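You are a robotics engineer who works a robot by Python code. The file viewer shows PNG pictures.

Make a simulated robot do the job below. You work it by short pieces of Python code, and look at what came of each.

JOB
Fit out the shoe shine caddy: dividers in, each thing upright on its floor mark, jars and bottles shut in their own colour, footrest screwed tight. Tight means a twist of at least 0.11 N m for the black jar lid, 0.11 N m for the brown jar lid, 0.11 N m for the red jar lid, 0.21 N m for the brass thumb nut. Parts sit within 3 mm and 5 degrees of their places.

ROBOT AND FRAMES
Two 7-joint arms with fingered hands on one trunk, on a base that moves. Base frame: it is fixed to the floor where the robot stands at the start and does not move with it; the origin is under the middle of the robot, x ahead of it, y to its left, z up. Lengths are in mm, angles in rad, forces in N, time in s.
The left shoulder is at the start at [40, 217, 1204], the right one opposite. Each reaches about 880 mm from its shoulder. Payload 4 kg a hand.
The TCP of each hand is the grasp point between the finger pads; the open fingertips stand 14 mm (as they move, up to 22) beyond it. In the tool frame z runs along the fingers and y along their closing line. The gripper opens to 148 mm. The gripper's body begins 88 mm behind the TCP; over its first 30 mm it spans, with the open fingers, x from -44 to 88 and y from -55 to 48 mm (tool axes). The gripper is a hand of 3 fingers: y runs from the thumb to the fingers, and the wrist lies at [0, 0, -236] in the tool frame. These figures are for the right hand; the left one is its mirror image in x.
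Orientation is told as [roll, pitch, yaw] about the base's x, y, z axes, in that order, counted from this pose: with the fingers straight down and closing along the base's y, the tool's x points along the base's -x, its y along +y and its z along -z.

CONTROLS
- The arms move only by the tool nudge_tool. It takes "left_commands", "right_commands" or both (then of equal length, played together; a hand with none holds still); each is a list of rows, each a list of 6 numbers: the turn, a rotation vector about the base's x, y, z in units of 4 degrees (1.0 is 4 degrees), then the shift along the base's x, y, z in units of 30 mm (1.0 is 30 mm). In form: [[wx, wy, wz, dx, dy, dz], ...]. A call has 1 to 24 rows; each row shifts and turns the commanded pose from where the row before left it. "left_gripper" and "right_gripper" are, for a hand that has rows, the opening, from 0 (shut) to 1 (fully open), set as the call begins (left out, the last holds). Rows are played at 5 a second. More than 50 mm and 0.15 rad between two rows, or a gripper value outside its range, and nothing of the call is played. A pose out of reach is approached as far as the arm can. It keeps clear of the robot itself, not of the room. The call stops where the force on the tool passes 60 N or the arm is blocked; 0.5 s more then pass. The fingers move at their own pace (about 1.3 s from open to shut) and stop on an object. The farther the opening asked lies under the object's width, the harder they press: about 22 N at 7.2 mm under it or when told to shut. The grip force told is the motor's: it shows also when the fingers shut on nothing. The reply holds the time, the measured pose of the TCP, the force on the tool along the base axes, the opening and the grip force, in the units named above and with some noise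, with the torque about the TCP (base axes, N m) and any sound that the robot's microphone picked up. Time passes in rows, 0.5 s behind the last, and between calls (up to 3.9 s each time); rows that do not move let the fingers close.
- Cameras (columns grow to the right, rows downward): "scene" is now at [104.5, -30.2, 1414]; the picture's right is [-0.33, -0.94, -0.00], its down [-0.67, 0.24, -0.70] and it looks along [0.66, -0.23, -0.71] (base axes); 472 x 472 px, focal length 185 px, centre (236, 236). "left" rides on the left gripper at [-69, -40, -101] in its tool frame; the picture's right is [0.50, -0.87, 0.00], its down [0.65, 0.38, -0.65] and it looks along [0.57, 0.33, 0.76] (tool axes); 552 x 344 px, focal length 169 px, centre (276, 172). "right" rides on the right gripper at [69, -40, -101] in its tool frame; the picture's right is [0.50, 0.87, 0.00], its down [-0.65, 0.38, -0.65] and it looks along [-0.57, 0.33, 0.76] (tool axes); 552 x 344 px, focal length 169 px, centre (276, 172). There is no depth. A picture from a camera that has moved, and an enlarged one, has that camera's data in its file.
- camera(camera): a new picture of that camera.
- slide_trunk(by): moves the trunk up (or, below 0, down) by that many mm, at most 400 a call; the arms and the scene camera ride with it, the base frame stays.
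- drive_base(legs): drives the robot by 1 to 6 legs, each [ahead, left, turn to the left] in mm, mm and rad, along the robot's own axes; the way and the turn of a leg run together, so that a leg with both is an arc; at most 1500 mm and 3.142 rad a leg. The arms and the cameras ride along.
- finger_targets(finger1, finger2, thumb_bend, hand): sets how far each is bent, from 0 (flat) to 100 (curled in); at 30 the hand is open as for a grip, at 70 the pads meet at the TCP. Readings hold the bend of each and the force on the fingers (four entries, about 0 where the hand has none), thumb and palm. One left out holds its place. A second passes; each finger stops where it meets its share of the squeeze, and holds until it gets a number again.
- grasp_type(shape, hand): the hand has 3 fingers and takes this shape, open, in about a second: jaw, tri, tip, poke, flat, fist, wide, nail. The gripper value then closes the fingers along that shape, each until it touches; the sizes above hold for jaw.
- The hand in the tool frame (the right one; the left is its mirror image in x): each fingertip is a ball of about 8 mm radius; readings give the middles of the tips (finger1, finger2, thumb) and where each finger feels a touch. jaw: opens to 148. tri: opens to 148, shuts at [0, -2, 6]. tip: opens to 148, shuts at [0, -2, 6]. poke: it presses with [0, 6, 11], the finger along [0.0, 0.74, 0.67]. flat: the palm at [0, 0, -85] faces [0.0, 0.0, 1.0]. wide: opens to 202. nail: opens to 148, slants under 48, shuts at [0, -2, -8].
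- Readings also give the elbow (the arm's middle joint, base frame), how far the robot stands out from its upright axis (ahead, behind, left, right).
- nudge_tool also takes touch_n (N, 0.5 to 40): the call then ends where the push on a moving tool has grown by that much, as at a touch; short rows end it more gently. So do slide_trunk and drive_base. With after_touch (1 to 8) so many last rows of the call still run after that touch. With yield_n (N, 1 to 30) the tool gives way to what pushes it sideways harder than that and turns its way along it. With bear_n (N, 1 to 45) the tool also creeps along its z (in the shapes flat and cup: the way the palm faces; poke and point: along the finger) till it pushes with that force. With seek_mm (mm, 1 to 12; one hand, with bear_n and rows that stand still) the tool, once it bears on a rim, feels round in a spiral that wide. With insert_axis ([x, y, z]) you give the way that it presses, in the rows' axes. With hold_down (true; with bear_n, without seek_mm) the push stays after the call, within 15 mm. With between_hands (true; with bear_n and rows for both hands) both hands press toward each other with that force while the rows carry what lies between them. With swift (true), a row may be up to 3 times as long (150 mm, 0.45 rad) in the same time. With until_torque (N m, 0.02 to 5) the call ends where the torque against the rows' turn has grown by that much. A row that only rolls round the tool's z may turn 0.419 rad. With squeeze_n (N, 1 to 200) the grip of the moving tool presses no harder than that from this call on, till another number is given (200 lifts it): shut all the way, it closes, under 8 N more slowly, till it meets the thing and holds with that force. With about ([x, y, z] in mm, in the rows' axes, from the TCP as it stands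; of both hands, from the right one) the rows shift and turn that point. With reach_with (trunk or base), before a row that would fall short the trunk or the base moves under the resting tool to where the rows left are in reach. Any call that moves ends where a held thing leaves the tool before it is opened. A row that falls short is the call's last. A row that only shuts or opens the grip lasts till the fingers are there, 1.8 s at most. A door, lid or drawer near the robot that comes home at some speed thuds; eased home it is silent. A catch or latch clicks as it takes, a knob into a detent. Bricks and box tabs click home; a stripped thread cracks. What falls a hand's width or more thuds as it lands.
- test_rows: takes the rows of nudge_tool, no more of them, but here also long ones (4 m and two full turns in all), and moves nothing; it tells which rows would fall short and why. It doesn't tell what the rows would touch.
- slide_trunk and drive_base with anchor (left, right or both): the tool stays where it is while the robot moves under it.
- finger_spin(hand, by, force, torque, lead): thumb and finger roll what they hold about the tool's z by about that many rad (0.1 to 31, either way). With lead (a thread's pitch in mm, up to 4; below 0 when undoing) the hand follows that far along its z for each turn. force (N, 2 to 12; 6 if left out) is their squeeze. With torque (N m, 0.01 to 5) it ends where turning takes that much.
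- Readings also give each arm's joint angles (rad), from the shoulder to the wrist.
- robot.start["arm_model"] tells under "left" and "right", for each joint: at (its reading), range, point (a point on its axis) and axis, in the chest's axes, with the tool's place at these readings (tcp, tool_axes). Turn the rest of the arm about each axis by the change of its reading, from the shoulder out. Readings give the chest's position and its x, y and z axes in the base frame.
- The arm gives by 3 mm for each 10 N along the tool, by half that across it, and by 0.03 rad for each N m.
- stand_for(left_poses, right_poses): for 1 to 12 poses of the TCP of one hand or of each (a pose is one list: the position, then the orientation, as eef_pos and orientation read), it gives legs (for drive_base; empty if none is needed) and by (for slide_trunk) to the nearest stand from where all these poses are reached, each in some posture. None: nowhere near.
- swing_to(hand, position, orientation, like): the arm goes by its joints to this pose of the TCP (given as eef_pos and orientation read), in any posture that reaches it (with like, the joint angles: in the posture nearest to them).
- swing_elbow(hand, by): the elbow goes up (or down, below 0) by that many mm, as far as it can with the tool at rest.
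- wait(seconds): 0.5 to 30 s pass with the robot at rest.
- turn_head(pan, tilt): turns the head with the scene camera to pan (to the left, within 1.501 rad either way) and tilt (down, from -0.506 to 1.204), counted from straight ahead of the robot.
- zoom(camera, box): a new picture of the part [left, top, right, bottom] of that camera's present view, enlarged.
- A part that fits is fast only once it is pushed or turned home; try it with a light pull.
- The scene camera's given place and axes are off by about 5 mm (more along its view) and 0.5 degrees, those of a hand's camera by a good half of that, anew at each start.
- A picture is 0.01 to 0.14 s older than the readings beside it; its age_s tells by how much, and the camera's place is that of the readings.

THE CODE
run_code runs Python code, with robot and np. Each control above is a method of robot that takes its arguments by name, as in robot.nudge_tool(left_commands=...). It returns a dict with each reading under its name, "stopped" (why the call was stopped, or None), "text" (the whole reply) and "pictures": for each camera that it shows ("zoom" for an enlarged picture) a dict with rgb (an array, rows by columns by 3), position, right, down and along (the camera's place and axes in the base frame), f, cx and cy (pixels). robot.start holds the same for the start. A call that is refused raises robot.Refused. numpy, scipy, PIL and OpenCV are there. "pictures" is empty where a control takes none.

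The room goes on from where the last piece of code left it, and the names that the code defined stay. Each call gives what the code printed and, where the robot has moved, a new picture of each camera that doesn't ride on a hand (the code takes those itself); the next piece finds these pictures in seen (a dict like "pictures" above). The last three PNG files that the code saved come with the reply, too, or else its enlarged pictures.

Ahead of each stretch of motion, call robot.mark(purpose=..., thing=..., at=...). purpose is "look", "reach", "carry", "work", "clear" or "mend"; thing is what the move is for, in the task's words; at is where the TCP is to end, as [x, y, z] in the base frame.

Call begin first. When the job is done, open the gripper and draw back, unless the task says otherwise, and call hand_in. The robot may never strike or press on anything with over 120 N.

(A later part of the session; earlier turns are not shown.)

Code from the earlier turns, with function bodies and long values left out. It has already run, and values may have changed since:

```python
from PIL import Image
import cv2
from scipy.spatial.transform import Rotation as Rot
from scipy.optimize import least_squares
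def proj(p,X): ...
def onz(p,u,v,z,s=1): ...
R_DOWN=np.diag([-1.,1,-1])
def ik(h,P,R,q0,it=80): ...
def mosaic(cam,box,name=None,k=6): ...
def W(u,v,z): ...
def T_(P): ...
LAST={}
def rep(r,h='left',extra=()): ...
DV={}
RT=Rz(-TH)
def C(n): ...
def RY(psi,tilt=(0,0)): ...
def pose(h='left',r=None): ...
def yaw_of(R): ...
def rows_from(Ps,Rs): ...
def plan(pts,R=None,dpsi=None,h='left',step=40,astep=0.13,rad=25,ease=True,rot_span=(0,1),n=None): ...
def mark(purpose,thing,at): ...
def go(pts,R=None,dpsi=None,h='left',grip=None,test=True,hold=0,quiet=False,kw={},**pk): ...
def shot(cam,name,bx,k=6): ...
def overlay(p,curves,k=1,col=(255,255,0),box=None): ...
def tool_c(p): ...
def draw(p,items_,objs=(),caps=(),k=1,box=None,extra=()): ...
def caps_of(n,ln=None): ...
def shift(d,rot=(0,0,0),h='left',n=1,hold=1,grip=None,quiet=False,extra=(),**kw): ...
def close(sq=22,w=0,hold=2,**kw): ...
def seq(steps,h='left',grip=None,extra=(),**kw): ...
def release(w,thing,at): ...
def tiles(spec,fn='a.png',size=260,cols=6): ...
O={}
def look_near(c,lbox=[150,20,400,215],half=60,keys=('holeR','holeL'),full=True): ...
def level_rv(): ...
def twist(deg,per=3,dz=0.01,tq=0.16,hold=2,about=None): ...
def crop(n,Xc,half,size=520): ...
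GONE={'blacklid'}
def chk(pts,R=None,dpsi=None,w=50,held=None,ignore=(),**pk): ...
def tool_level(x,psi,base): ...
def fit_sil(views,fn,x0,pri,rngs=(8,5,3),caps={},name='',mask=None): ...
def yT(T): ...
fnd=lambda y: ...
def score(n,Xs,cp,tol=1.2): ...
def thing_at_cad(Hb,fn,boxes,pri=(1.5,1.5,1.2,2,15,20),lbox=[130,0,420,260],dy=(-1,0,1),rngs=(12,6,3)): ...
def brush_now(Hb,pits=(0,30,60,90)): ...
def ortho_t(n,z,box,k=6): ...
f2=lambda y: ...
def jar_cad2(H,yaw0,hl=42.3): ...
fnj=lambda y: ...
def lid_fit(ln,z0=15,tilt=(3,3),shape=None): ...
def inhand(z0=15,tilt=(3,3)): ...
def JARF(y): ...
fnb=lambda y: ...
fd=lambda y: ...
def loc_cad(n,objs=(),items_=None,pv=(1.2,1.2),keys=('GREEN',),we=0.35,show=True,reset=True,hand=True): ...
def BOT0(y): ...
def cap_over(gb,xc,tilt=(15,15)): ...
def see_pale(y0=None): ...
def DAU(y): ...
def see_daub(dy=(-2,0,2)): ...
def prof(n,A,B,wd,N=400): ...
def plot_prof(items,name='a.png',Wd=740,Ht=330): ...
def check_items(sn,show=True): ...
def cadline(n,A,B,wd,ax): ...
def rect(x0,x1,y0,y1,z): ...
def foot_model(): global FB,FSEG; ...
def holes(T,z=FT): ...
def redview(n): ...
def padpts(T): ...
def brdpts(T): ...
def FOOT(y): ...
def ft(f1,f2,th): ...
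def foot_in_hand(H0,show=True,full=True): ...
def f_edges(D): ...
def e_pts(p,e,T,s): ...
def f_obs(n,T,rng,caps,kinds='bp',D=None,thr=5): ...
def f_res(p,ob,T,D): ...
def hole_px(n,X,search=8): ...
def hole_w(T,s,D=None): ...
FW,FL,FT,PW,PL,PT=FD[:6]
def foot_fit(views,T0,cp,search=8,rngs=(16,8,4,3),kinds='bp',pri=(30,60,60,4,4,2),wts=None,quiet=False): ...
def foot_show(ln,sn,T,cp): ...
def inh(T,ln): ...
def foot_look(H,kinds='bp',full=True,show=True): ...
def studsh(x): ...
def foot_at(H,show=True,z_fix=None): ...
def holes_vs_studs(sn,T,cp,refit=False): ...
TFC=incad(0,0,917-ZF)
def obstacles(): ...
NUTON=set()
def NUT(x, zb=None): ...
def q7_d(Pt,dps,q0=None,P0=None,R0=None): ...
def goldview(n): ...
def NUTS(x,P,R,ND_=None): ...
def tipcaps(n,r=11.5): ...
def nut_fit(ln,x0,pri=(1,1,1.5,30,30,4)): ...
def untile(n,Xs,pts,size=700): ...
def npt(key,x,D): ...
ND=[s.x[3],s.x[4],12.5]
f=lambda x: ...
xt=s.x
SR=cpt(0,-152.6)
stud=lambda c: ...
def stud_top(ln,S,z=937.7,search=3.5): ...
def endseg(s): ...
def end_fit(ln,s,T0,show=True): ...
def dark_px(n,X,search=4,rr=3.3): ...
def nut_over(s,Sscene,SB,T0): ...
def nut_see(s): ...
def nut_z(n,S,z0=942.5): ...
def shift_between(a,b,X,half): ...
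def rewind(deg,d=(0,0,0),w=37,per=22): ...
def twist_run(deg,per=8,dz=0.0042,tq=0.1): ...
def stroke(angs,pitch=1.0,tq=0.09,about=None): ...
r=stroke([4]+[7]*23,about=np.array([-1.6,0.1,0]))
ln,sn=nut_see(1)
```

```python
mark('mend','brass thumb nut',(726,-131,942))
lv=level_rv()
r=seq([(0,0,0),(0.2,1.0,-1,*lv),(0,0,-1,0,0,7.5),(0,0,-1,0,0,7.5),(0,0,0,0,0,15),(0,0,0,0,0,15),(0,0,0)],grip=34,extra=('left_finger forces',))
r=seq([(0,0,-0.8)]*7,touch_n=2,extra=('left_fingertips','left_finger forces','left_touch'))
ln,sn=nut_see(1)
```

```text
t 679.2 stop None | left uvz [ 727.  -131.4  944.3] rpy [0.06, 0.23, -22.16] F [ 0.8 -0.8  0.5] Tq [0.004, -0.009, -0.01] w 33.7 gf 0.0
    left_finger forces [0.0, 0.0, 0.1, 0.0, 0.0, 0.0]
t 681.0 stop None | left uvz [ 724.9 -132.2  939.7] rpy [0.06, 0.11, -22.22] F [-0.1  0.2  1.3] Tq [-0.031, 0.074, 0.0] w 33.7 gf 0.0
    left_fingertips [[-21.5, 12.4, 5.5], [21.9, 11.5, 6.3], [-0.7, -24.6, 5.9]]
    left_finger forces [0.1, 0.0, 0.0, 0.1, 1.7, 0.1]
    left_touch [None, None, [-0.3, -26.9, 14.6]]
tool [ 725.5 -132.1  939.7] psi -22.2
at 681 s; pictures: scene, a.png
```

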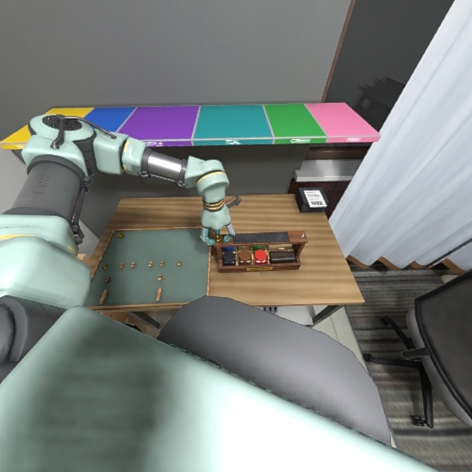

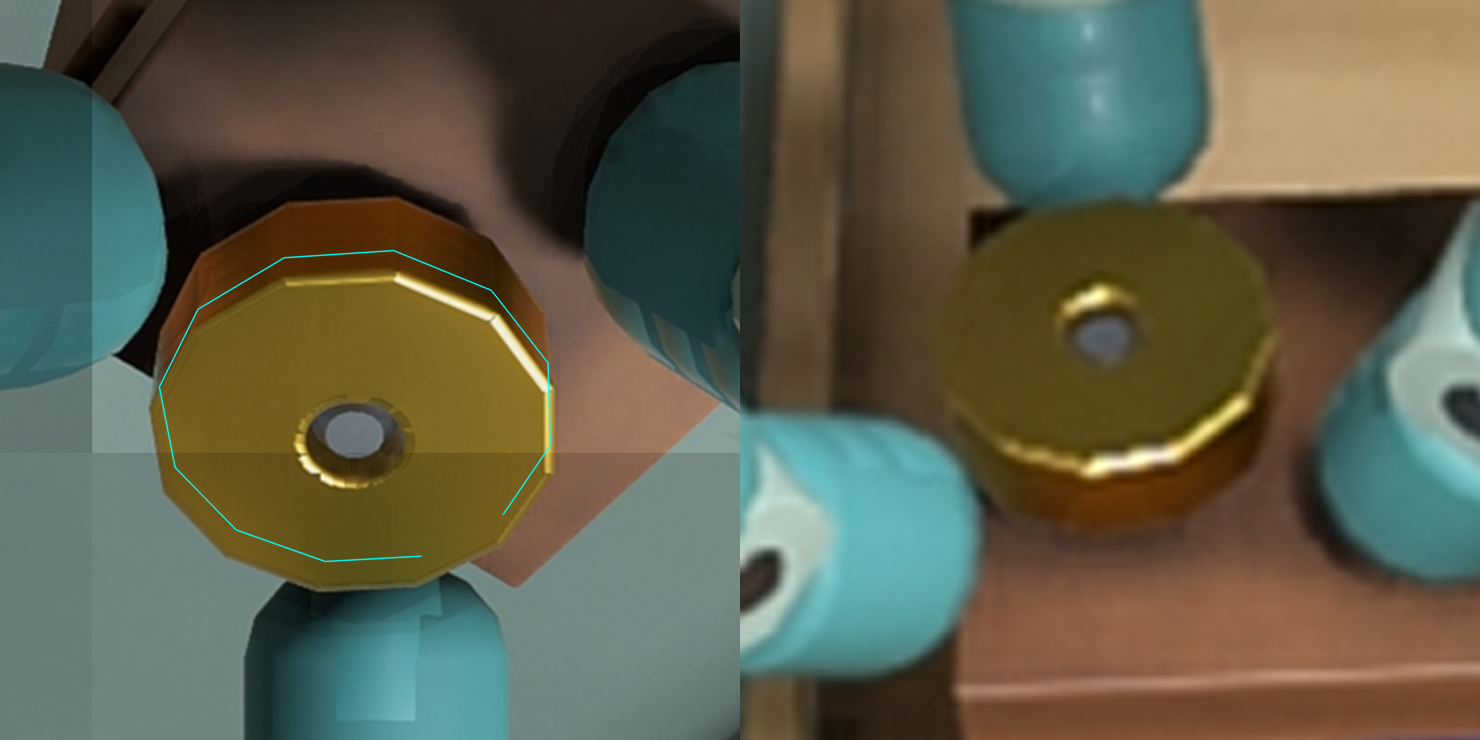

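```python
def px_crop(n,Xc,half,size,uv,z):
    q=crop(n,Xc,half,size);return onz(q,uv[0],uv[1],z)
P,R=tool_c(C(ln));Nc=px_crop(ln,P+R@[0,0,8],26,740,(354.5,441),P[2]-2.2);print('nut-tool',Nc-P)
d=(Nc-P)*0.8;d[2]=0.9
mark('work','brass thumb nut',(726,-131,941))
shift(d,hold=0)
r=close(22,hold=1);print(r.get('left_touch'))
r=twist(-54,per=2.5,dz=0.015,tq=0.17,hold=2)
print(r['left_fingertips'])
ln,sn=nut_see(1)
```

```text
nut-tool [-0.2  2.1 -2.2]
t 681.5 stop None | left uvz [ 724.5 -132.3  940.5] rpy [-0.06, 0.23, -22.22] F [0.  0.2 0.8] Tq [-0.022, 0.001, 0.02] w 33.7 gf 0.1
t 683.3 stop None | left uvz [ 723.9 -131.5  939. ] rpy [0.29, -0.06, -22.05] F [-1.7 -0.3 -0.4] Tq [-0.032, -0.003, -0.08] w 22.4 gf 21.8
    left_fingertips [[-16.7, 9.0, 5.3], [15.3, 8.9, 4.7], [-0.3, -17.8, 5.4]]
    left_finger forces [19.4, 17.9, 0.0, 0.0, 20.9, 0.1]
    left_bend [64.0, 65.0, 64.0]
[[-11.2, 7.8, 4.9], [10.4, 8.0, 5.2], [-0.9, -12.6, 5.9]]
t 685.5 stop stopped in row 7 (left hand): the torque grew by the amount asked; the commanded pose is now the measured one | left uvz [ 724.7 -130.1  939.1] rpy [0.06, 0.23, -36.77] F [-2.6  0.2  0. ] Tq [-0.034, 0.029, 0.2] w 22.0 gf 21.4
   turned -14.7 q7 -1.04 ff [20.8, 21.7, 0.1, 0.0, 21.1, 0.1] None [[-10.8, 7.4, 5.0], [12.5, 5.7, 5.0], [-0.1, -13.8, 6.0]]
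[[-14.9, 11.0, 4.8], [17.0, 6.0, 4.8], [0.5, -16.6, 5.0]]
tool [ 725.2 -130.5  938.9] psi -36.7
at 685 s; pictures: scene, a.png
```

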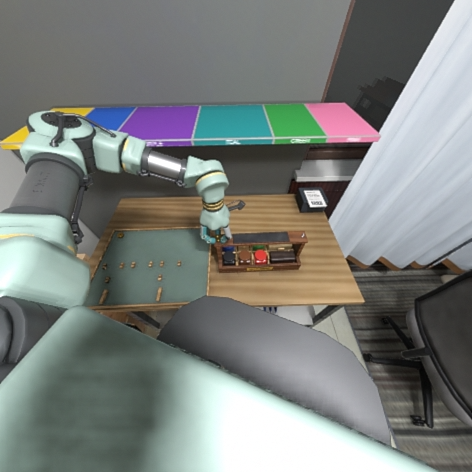

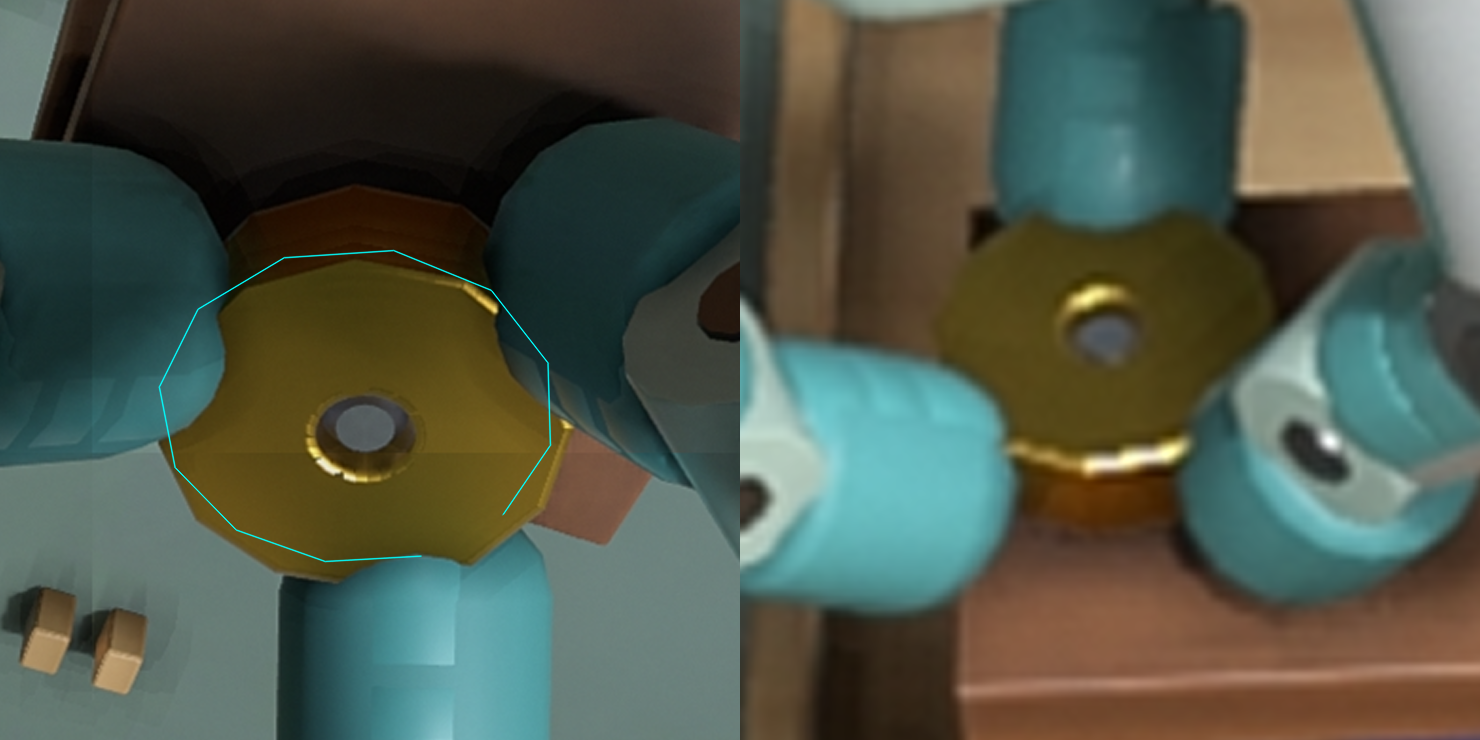

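```python
r=twist(-15,per=1.5,dz=0.01,tq=0.11,hold=2)
tq=[]
for i in range(1):
    w=robot.wait(seconds=0.5);rep(w);tq.append(w['left_wrist_torque'][2])
ln,sn=nut_see(1)
```

```text
t 687.2 stop stopped in row 4 (left hand): the torque grew by the amount asked; the commanded pose is now the measured one | left uvz [ 723.9 -128.9  938.3] rpy [-0.0, 0.46, -40.33] F [-2.4  0.4  0.2] Tq [0.024, 0.021, 0.31] w 22.8 gf 22.5
   turned -3.6 q7 -1.101 ff [23.7, 20.9, 0.1, 0.0, 19.9, 0.0] None [[-12.8, 7.5, 4.0], [10.3, 7.8, 4.2], [-1.5, -12.1, 4.7]]
t 687.7 stop None | left uvz [ 724.7 -131.4  938.5] rpy [0.06, 0.52, -40.21] F [-3.7  0.3  0.7] Tq [-0.018, -0.008, 0.32] w 23.2 gf 21.7
tool [ 723.  -129.6  940.1] psi -40.2
at 688 s; pictures: scene, a.png
```

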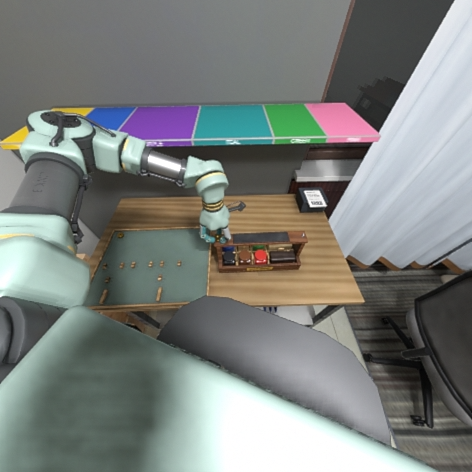

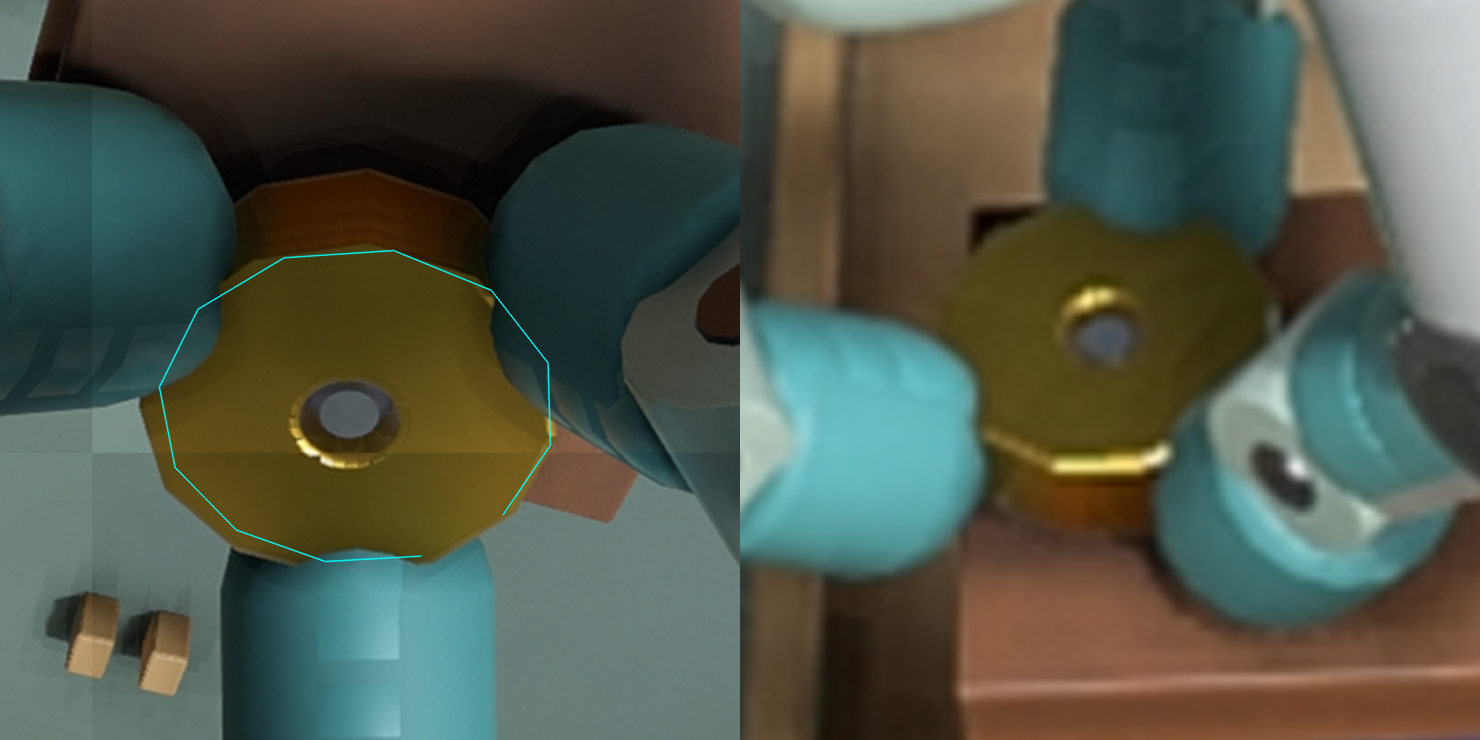

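```python
release(38,'brass thumb nut',(725,-130,965));NUTON.add(1)
def posel(Pt,psi):
    Rb=RT.T@RY(psi);e=Rot.from_matrix(Rb@R_DOWN.T).as_euler('xyz');return [float(x) for x in np.r_[W(*Pt),e]]
print(posel(pose()[0],yaw_of(pose()[1])),LAST['left_eef_pos'],LAST['left_orientation'])
N2=O['nut2']
for ps_ in([posel((*N2,801),30)],[posel((*N2,801),30),posel((*SR,975),120),posel((*SR,940),-120)]):
    t=robot.stand_for(left_poses=ps_);print(t['text'][:400])
r=robot.camera(camera='right');Image.fromarray(cv2.resize(r['pictures']['right']['rgb'],None,fx=2,fy=2,interpolation=cv2.INTER_CUBIC)).save('a.png')
p=r['pictures']['right'];print(T_(p['position']),T_(p['along']))
```

```text
released: w 35.4 gf 0.1 max finger force 0.7 F [-0.1, 0.2, 2.0]
[616.7, -404.20000000000005, 940.2, 0.0, 0.0, -1.1159999999999999] [616.7, -404.2, 940.2] [0.0, 0.006, -1.116]
legs: [[-75.0, 225.0, 0.0]]
by: -200.0
legs: [[0.0, 75.0, 0.0], [0.0, 0.0, -0.524]]
by: -100.0
[ 324.  -690.8 1271.1] [ 0.6  0.1 -0.8]
at 689 s; pictures: scene, a.png
```

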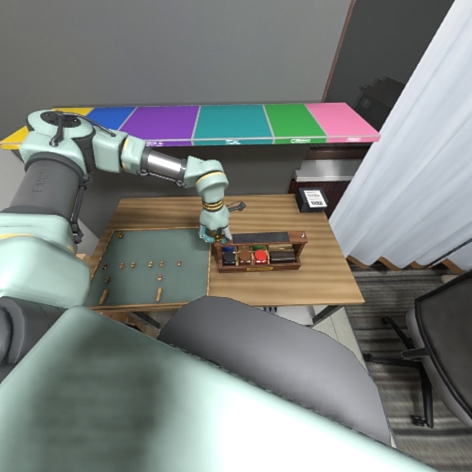

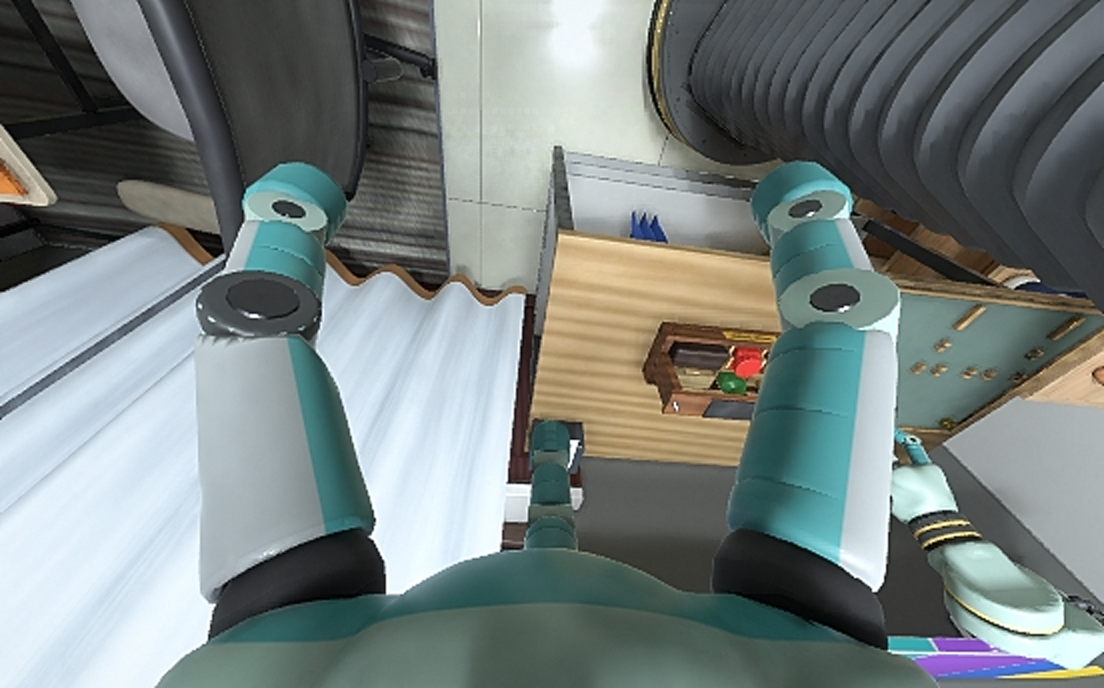

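```python
def ik_at(Pt,psi,dz,q0):
    Cc=np.array(LAST['chest position'])+[0,0,dz];Rc=np.array(LAST['chest axes']).T
    q,e=ik('left',Rc.T@(RT.T@np.array(Pt,float)-Cc),Rc.T@RT.T@RY(psi),np.array(q0))
    return np.round(q,2).tolist(),round(float(e),3)
for dz in(0,-80,-120,-160,-200):
    print(dz,[ik_at((870,328,z),30,dz,[1.2,1.4,-1.8,1.0,-2.0,1.2,-0.4]) for z in(801,850)])
P,R=pose()
Ps,Rs=plan([(P[0],P[1],985),(800,250,985),(800,250,860),(868,328,840),(868,328,801)],RY(30),None,'left',step=150,astep=.4)
print(robot.test_rows(left_commands=rows_from(Ps,Rs))['text'])
print(robot.start['arm_model']['left'] if False else '')
```

```text
0 [([1.04, 0.93, -1.71, 0.19, -1.44, 1.37, -1.86], 0.008), ([1.19, 1.12, -1.75, 0.58, -1.6, 1.36, -1.64], 0.0)]
-80 [([1.28, 1.19, -1.75, 0.7, -1.69, 1.42, -1.59], 0.001), ([1.41, 1.25, -1.75, 0.81, -1.83, 1.55, -1.58], 0.0)]
-120 [([1.39, 1.24, -1.75, 0.79, -1.81, 1.52, -1.58], 0.0), ([1.52, 1.28, -1.73, 0.86, -1.95, 1.68, -1.6], 0.0)]
-160 [([1.49, 1.28, -1.74, 0.85, -1.92, 1.65, -1.59], 0.0), ([1.61, 1.3, -1.71, 0.88, -2.07, 1.81, -1.65], 0.0)]
-200 [([1.59, 1.3, -1.72, 0.88, -2.04, 1.78, -1.63], 0.001), ([1.71, 1.3, -1.69, 0.87, -2.19, 1.96, -1.72], 0.0)]
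every row is in reach
left fingertips at the last pose, as now bent (base frame): [[946.0, -24.0, 795.0], [904.0, -29.0, 794.0], [930.0, -64.0, 795.0]]
at 689 s; pictures: scene
```

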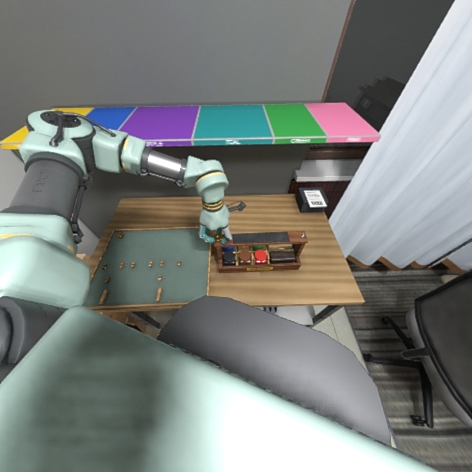

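```python
P,R=pose();pts=[(P[0]+0.3,P[1]-0.3,972),(750,-20,972),(812,262,940)];Rg=RY(30)
chk(pts,Rg,w=36,rad=18,rot_span=(0.12,0.95),step=45)
mark('clear','brass thumb nut',(P[0],P[1],972))
mark('reach','brass thumb nut',(N2[0],N2[1],802))
go(pts,Rg,rad=18,rot_span=(0.12,0.95),step=45)
r=robot.slide_trunk(by=-80);rep(r,'left',('trunk travel left (down, up)','left_elbow','right_eef_pos'))
pts=[(850,308,845),(N2[0]-1,N2[1],826)]
chk(pts,Rg,w=36,rad=30,step=35)
go(pts,Rg,rad=30,step=35,hold=1);print(LAST['left_joint angles'])
ln,sn=look_near((868,328,800),lbox=[160,10,400,215],full=True);DV[sn]=DV['s200'].copy()
cp=caps_of(ln);P,R=tool_c(C(ln))
xh=fit_sil([goldview(ln)],NUT,[N2[0]+1,N2[1],13.7,2.3,12.5],[4,4,.1,.3,.1],rngs=(30,16,8,4),name='nut2');print(P)
q=crop(ln,(872,328,795),42,900);Image.fromarray(overlay(q,[NUT(xh)[0][-48:],np.array([[891,290,792.5],[891,360,792.5]]),np.array([[891,290,787.1],[891,360,787.1]])],col=(0,255,255))).save('a.png')
Image.fromarray(crop(sn,(727,-283,900),200,1400)['rgb'][350:1150]).save('b.png')
```

```text
clear: [('rest', -1.8, [726, -130, 940]), ('nutOn+1', 1.7, [726, -130, 940]), ('post+1', 8.6, [726, -130, 940]), ('shelf', 27.0, [812, 262, 940]), ('blueb', 51.6, [726, -130, 940]), ('black', 74.3, [726, -130, 940])] 14 rows
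t 693.6 stop None | left uvz [811.9 262.6 941. ] rpy [0.17, -0.23, 30.03] F [-1.3  0.2 -0.4] Tq [0.009, 0.004, -0.02] w 39.2 gf 0.1
t 695.1 stop None | left uvz [811.8 262.8 860.6] rpy [0.17, -0.17, 30.15] F [ 0.8 -0.8  0.2] Tq [-0.037, -0.016, 0.0] w 39.2 gf 0.1
    trunk travel left (down, up) [-351.0, 155.0]
    left_elbow [626.3, 79.6, 1180.7]
    right_eef_pos [105.2, -782.9, 1090.6]
clear: [('nut2', 14.4, [867, 328, 826]), ('rim', 22.3, [867, 328, 826]), ('shelf', 45.1, [841, 297, 848]), ('blocks', 77.4, [812, 263, 861]), ('bars', 158.3, [812, 263, 861]), ('rest', 334.4, [812, 263, 861])] 4 rows
t 696.5 stop None | left uvz [867.1 326.3 824.5] rpy [-0.11, -0.11, 30.03] F [-0.8 -0.4 -0.4] Tq [0.013, -0.005, 0.0] w 39.2 gf 0.0
[1.527, 1.229, -2.082, 0.806, -1.567, 1.379, -1.543]
nut2 [865.9, 327.1, 13.8, 2.9, 12.4] med 0.68 151
[867.2 327.  824.4]
at 697 s; pictures: scene, a.png, b.png
```

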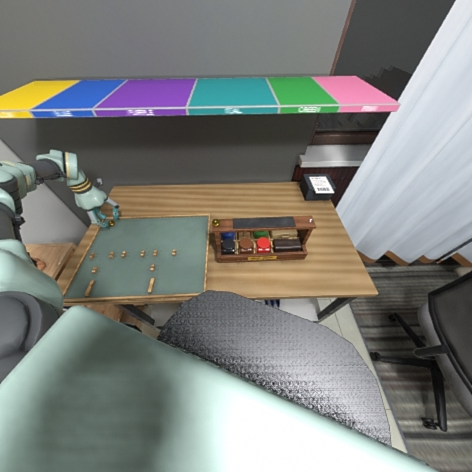

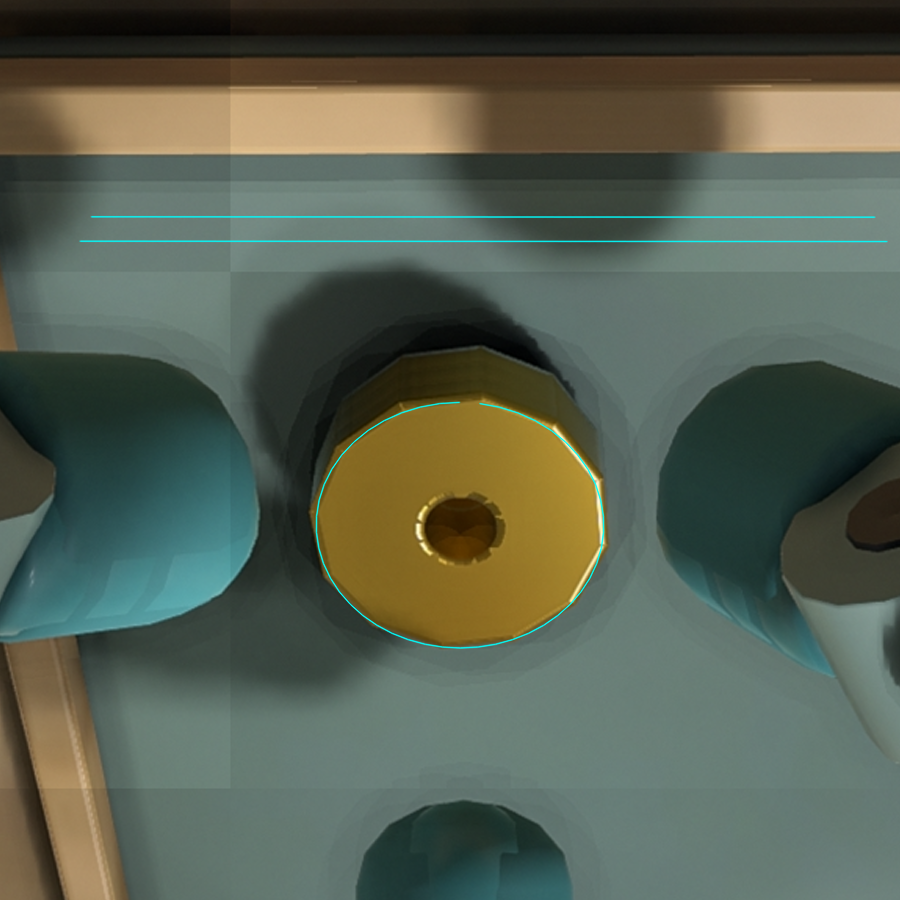

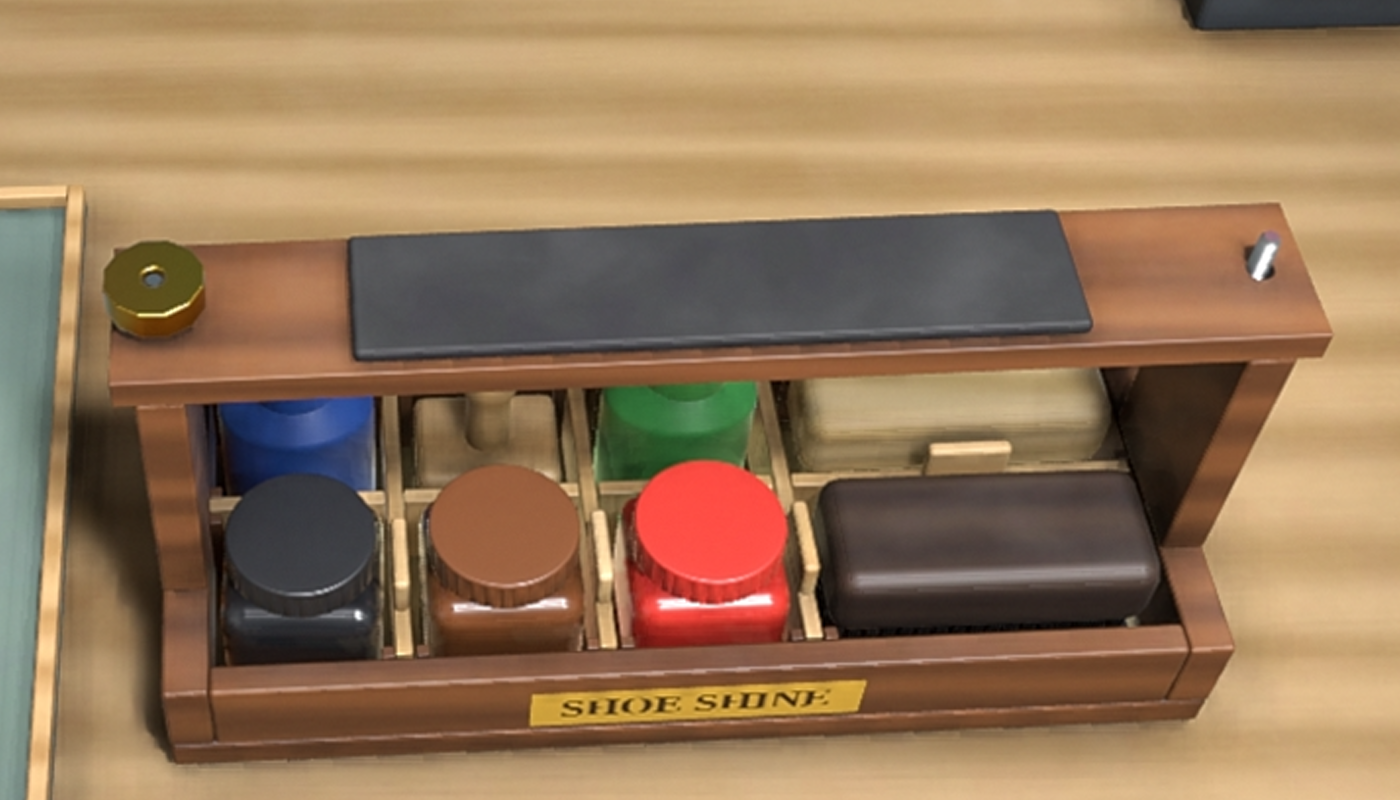

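```python
lv=level_rv()
r=seq([(-0.4,0,-4,*(lv/2)),(-0.4,0.1,-8,*(lv/2)),(-0.2,0,-6),(0,0,-2),(0,0,0)],grip=36)
r=seq([(0,0,-1.0)]*7,touch_n=2,extra=('left_finger forces','left_touch'))
lnA,sn=look_near((866,327,800),lbox=[210,70,345,215],full=False)
PA,RA=tool_c(C(lnA))
xh2=fit_sil([goldview(lnA)],NUT,[xh[0],xh[1],13.7,2.3,12.5],[3,3,.1,.3,.05],rngs=(24,12,6,4),name='nut2');print(PA,xh2[:2]-PA[:2])
tiles([(lnA,NUT(xh2))],size=700,cols=1)
```

```text
t 697.7 stop None | left uvz [865.9 327.6 803.7] rpy [0.0, -0.06, 30.09] F [ 0.6  0.7 -0.4] Tq [-0.005, -0.013, 0.0] w 34.9 gf 0.3
t 699.5 stop stopped in row 7 (left hand): the force on the tool changed by as much as was asked; the commanded pose now lies on the row's line, as far along as the tool got | left uvz [866.5 326.5 801.2] rpy [0.0, -0.06, 30.03] F [-0.8  0.5 -0.4] Tq [-0.008, 0.018, 0.0] w 35.2 gf 0.2
    left_finger forces [0.0, 0.0, 0.0, 0.1, 0.2, 0.1]
    left_touch None
nut2 [864.5, 325.9, 13.8, 2.6, 12.5] med 0.74 169
[865.1 326.8 801.3] [-0.7 -0.9]
at 700 s; pictures: scene, a.png
```

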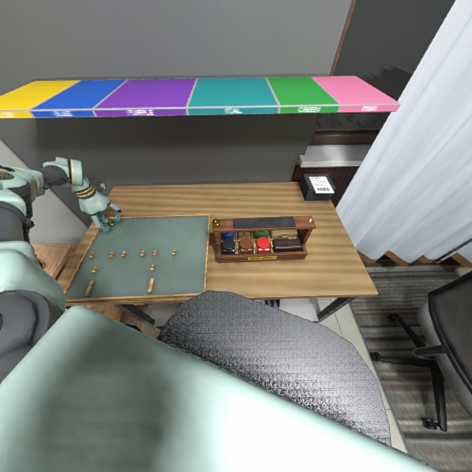

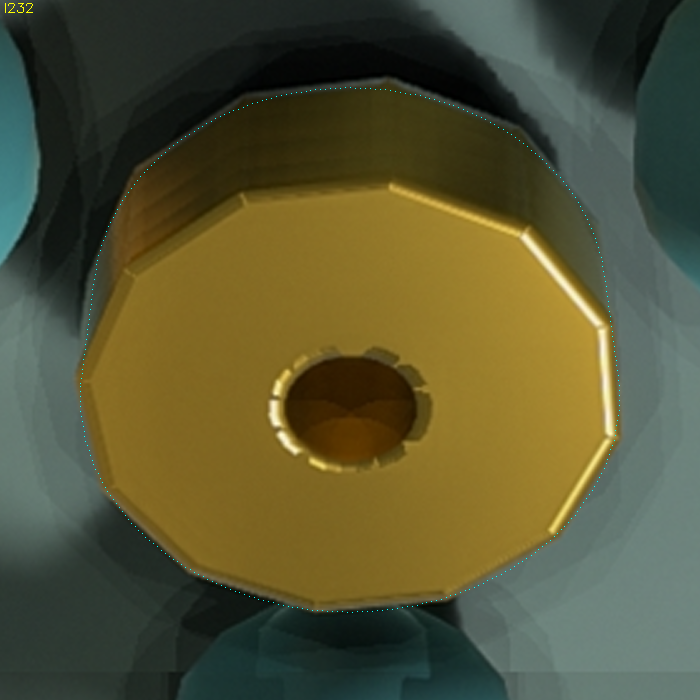

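```python
shift((-0.3,-0.8,0.6),rot=(0,0,6.5),n=1,hold=0)
r=close(20);print(r.get('left_touch'))
mark('carry','brass thumb nut',(SR[0],SR[1],946))
r=seq([(0,0,3),(-1,-1,7),(-2,-2,6),(0,0,0),(0,0,0),(0,0,0)],extra=('left_mean force','left_finger forces','left_touch'))
ln,sn=look_near((862,323,815),lbox=[210,70,345,215],full=False);P,R=tool_c(C(ln))
X0=NUTS(np.array([0,0,13.5,0,0,0]),P,R)
tiles([(ln,X0)],size=900,cols=1)
```

```text
t 700.4 stop None | left uvz [865.5 325.7 801.2] rpy [0.06, 0.11, 36.34] F [ 0.1 -0.4  0.2] Tq [-0.021, 0.024, 0.0] w 35.2 gf 0.0
t 702.0 stop None | left uvz [865.5 325.1 801.4] rpy [0.11, 0.23, 36.51] F [ 0.7 -0.1  0.2] Tq [-0.024, -0.021, 0.01] w 21.0 gf 14.4
    left_fingertips [[-17.1, 10.8, 6.3], [15.8, 9.2, 4.9], [0.4, -16.0, 6.1]]
    left_finger forces [14.1, 13.0, 0.0, 0.1, 12.9, 0.0]
    left_bend [64.0, 65.0, 65.0]
[[-13.0, 8.2, 6.5], [10.8, 6.9, 5.5], [-2.6, -11.1, 6.3]]
t 703.2 stop None | left uvz [861.4 323.1 817.1] rpy [0.11, 0.23, 36.51] F [ 0.2  0.2 -0.5] Tq [-0.055, -0.024, 0.03] w 21.0 gf 13.9
    left_mean force [0.15, 0.08, -0.5]
    left_finger forces [14.9, 12.5, 0.0, 0.0, 13.5, 0.0]
    left_touch [[-12.9, 8.2, 5.9], [10.3, 6.6, 4.6], [-2.1, -11.1, 6.0]]
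at 703 s; pictures: scene, a.png
```

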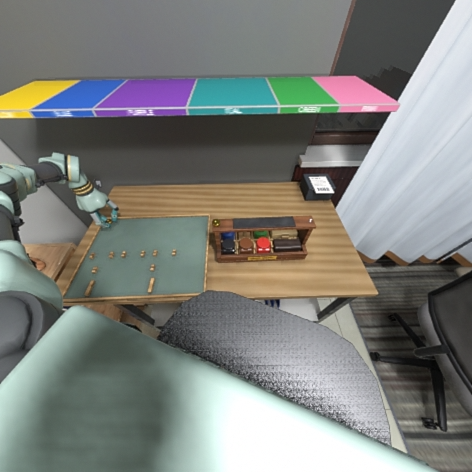

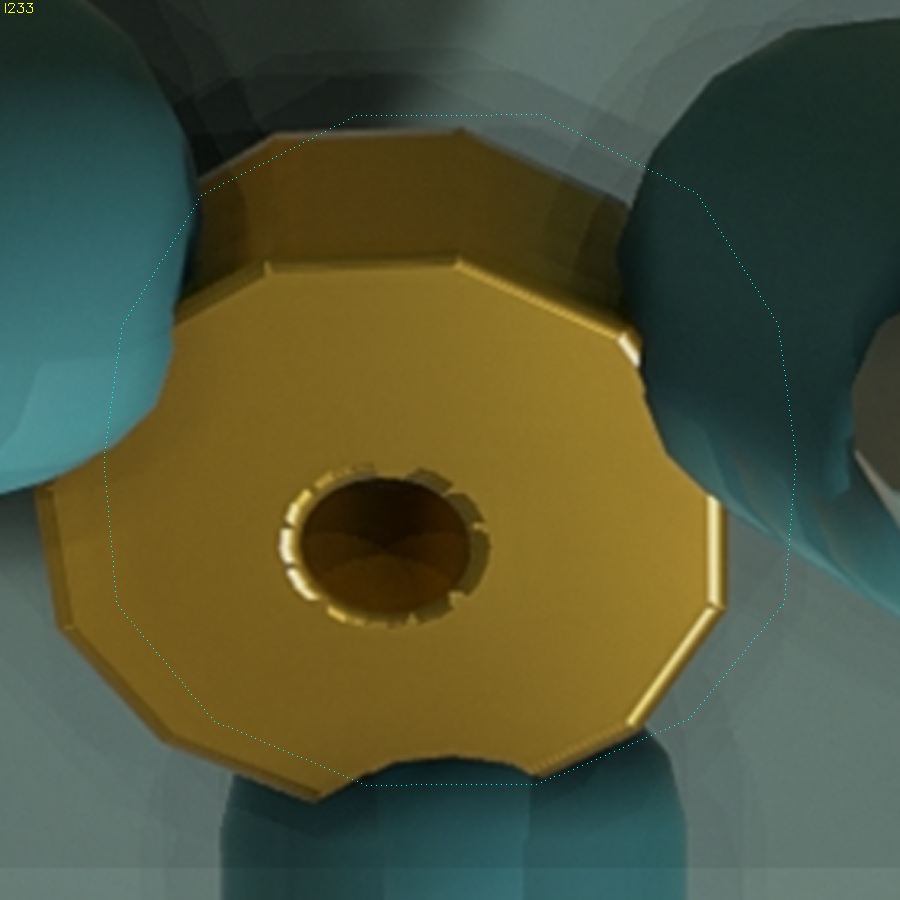

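```python
B_=untile(ln,X0,{('b',-1):(277,135),('b',0):(463,131),('t',-1):(266,265),('t',0):(457,261),('t',3):(724,605),('t',4):(636,726),('t',6):(316,798),('t',7):(162,740),('t',8):(62,628),'c':(386,546)},900)
pb_=C(ln)
f=lambda x:np.r_[np.concatenate([proj(pb_,P+R@npt(k,x,ND))-q for k,q in B_.items()]),(x-[-1,1.5,13.6,0,0,0])/[1.5,1.5,1,60,60,20]]
s=least_squares(f,[0,0,13.5,0,0,-1]);print(s.x.round(1).tolist(),np.round(s.fun,1).tolist());xt1=xt.copy();xt=s.x.copy()
tiles([(ln,NUTS(xt,P,R))],size=600,cols=1)
GONE.add('nut2');xl=xt.copy();xl[3:5]*=0.7
Pg,Rg=tool_level(xl[:5],120,(*SR,937.6+23));print(Pg,yaw_of(Rg))
pts=[(835,290,850),(785,120,930),(745,-80,978),(735,-330,980),tuple(Pg)]
chk(pts,Rg,w=22,rad=70,rot_span=(0.05,0.92),step=45)
Ps,Rs=plan(pts,Rg,None,'left',rad=70,rot_span=(0.05,0.92),step=45);t=robot.test_rows(left_commands=rows_from(Ps,Rs));print(t['text'])
```

```text
[-0.4, 2.7, 13.9, 9.3, 0.8, -2.5] [0.4, -0.3, -0.6, -1.1, -0.0, 0.5, 0.8, -0.4, -0.6, 0.7, -0.5, -0.1, 1.0, 0.2, 0.7, -0.1, -0.6, -0.1, -0.5, 0.5, 0.4, 0.8, 0.3, 0.2, 0.0, -0.1]
[ 731.1 -435.   974.5] 119.99989145558852
clear: [('rim', 18.3, [861, 323, 817]), ('nutOn+1', 21.2, [746, -104, 976]), ('post-1', 23.3, [732, -423, 975]), ('post+1', 26.2, [744, -118, 977]), ('rest', 30.0, [733, -394, 977]), ('shelf', 36.7, [812, 213, 886])] 20 rows
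every row is in reach
left fingertips at the last pose, as now bent (base frame): [[490.0, -670.0, 969.0], [495.0, -703.0, 970.0], [518.0, -685.0, 969.0]]
at 703 s; pictures: scene, a.png
```

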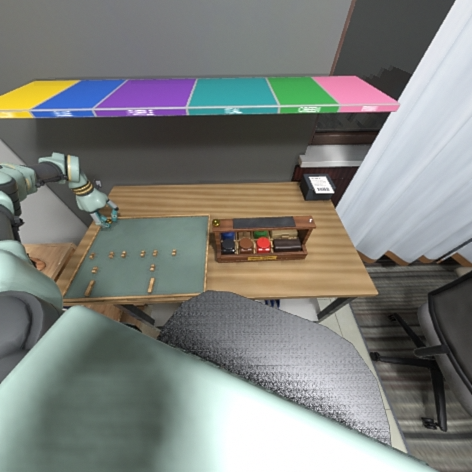

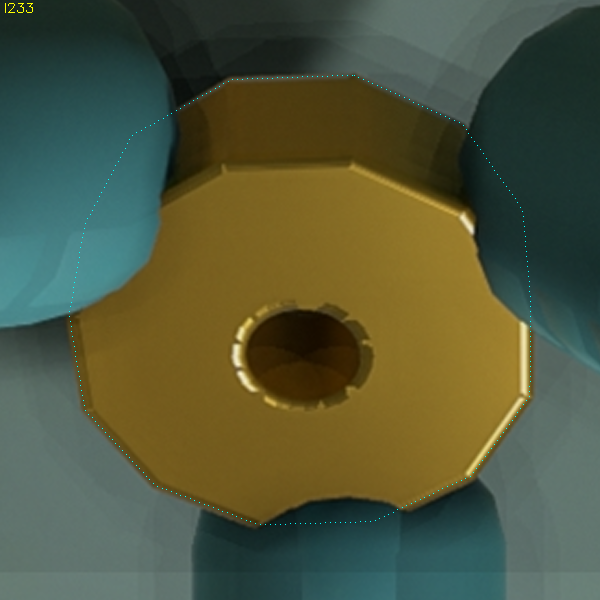

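```python
xt[:3]=[-0.7,2.5,13.5];xl=xt.copy();xl[3:5]*=0.7
Pg,Rg=tool_level(xl[:5],58,(*SR,937.6+23));pts[-1]=tuple(Pg)
chk(pts,Rg,w=22,rad=70,rot_span=(0.05,0.92),step=45)
r=go(pts,Rg,rad=70,rot_span=(0.05,0.92),step=45,hold=2);print(r['left_finger forces'],r['left_joint angles'],[ (k,v) for k,v in r.items() if 'allow' in k])
ln,sn=look_near((*SR,950),lbox=[160,0,400,215],full=False);shot('scene',sn,(650,800,-480,-90,785,985));DV[sn]=DV['s200'].copy()
P,R=tool_c(C(ln));XS=NUTS(xt,P,R)+stud(SR)
tiles([(ln,XS),(sn,XS)],size=750,cols=2)
Image.fromarray(draw(crop(ln,(*SR,935),50,900),[(FSEG,TFC)],[(FB,TFC)],extra=holes(TFC,FT))).save('b.png')
```

```text
clear: [('rim', 18.3, [861, 323, 817]), ('nutOn+1', 21.7, [745, -105, 976]), ('post-1', 24.7, [731, -426, 975]), ('post+1', 25.6, [744, -120, 978]), ('rest', 29.8, [732, -409, 976]), ('shelf', 36.8, [812, 212, 887])] 20 rows
t 709.2 stop None | left uvz [ 731.1 -438.5  976.1] rpy [0.0, 0.06, 58.17] F [-0.4  0.1  0.2] Tq [-0.045, 0.003, 0.0] w 21.1 gf 13.7
[16.5, 11.6, 0.1, 0.0, 11.9, 0.1] [1.721, -0.049, -1.766, 1.009, -1.892, 1.784, 0.312] [("left joints allow a turn about the tool's z of", [3.316, -2.793])]
at 709 s; pictures: scene, a.png, b.png
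```

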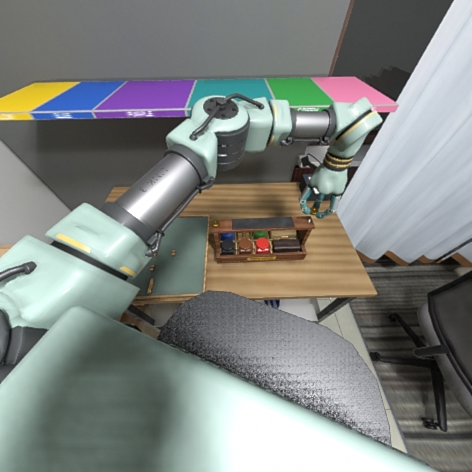

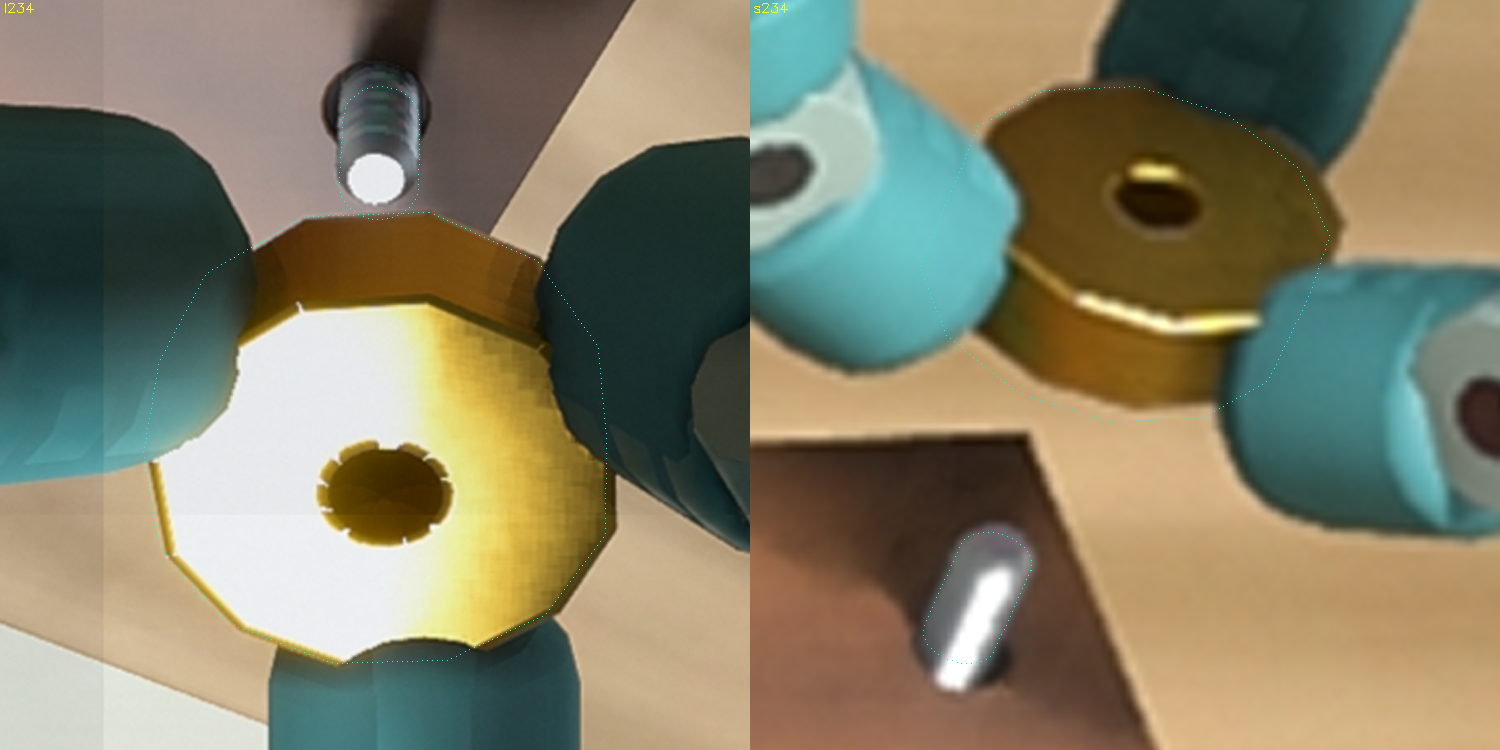

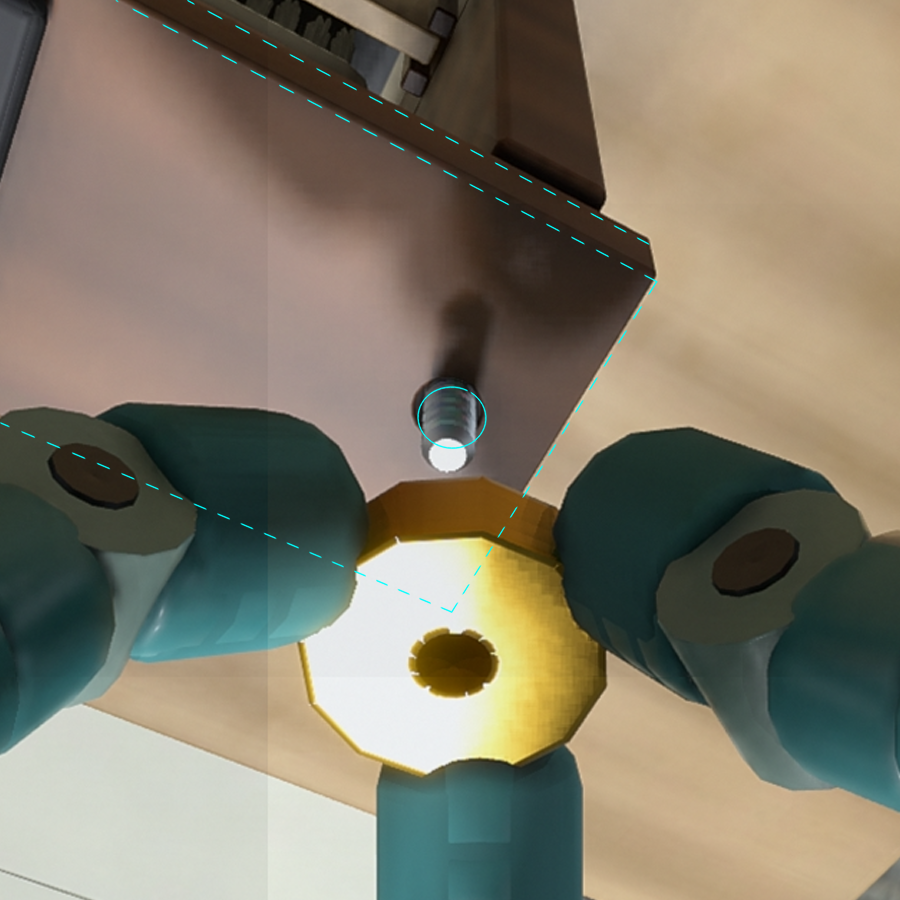

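```python
q=untile(ln,XS,{'s':(376,180),'c':(385,494.5)},750);Sh=onz(C(ln),*q['s'],937.7)
zt=(P+R@npt('c',xt,ND))[2];Nh=onz(C(ln),*q['c'],zt);dx=R.T@(Nh-(P+R@npt('c',xt,ND)));print('in-hand change',dx);xt[:2]+=dx[:2]
print('hand: stud',Sh,'nut base-stud',P+R@xt[:3]-Sh)
q=untile(sn,XS,{'s':(996-750,540),'c':(1156-750,198)},750);SsR=onz(C(sn),*q['s'],937.7);Nc=onz(C(sn),*q['c'],zt)
print('scene: stud',SsR,'nut base-stud',Nc+R@(xt[:3]-npt('c',xt,ND))-SsR)
es=Nc+R@(xt[:3]-npt('c',xt,ND))-SsR;eh=P+R@xt[:3]-Sh
def lateral(es,eh,ps,ph,S):
    A=[];b=[]
    for e,p in((es,ps),(eh,ph)):
        d=S[:2]-p['position'][:2];d/=np.linalg.norm(d);n=np.array([-d[1],d[0]]);A+=[n,d*.3];b+=[n@e[:2],d@e[:2]*.3]
    return np.linalg.lstsq(np.array(A),np.array(b),rcond=None)[0]
e=lateral(es,eh,C(sn),C(ln),Sh);print('offset',e)
T2=end_fit(ln,-1,TFC);SB2=T2[1].T@(Sh-T2[0]);print(SB2)
```

```text
in-hand change [ 0.2 -0.4 -0. ]
hand: stud [ 729.1 -435.5  937.7] nut base-stud [ 1.  -1.  25.3]
scene: stud [ 729.8 -436.3  937.7] nut base-stud [ 1.2 -1.3 25.3]
offset [ 0.9 -1.1]
[   0.2 -152.3   20.7]
at 709 s; pictures: b.png
```

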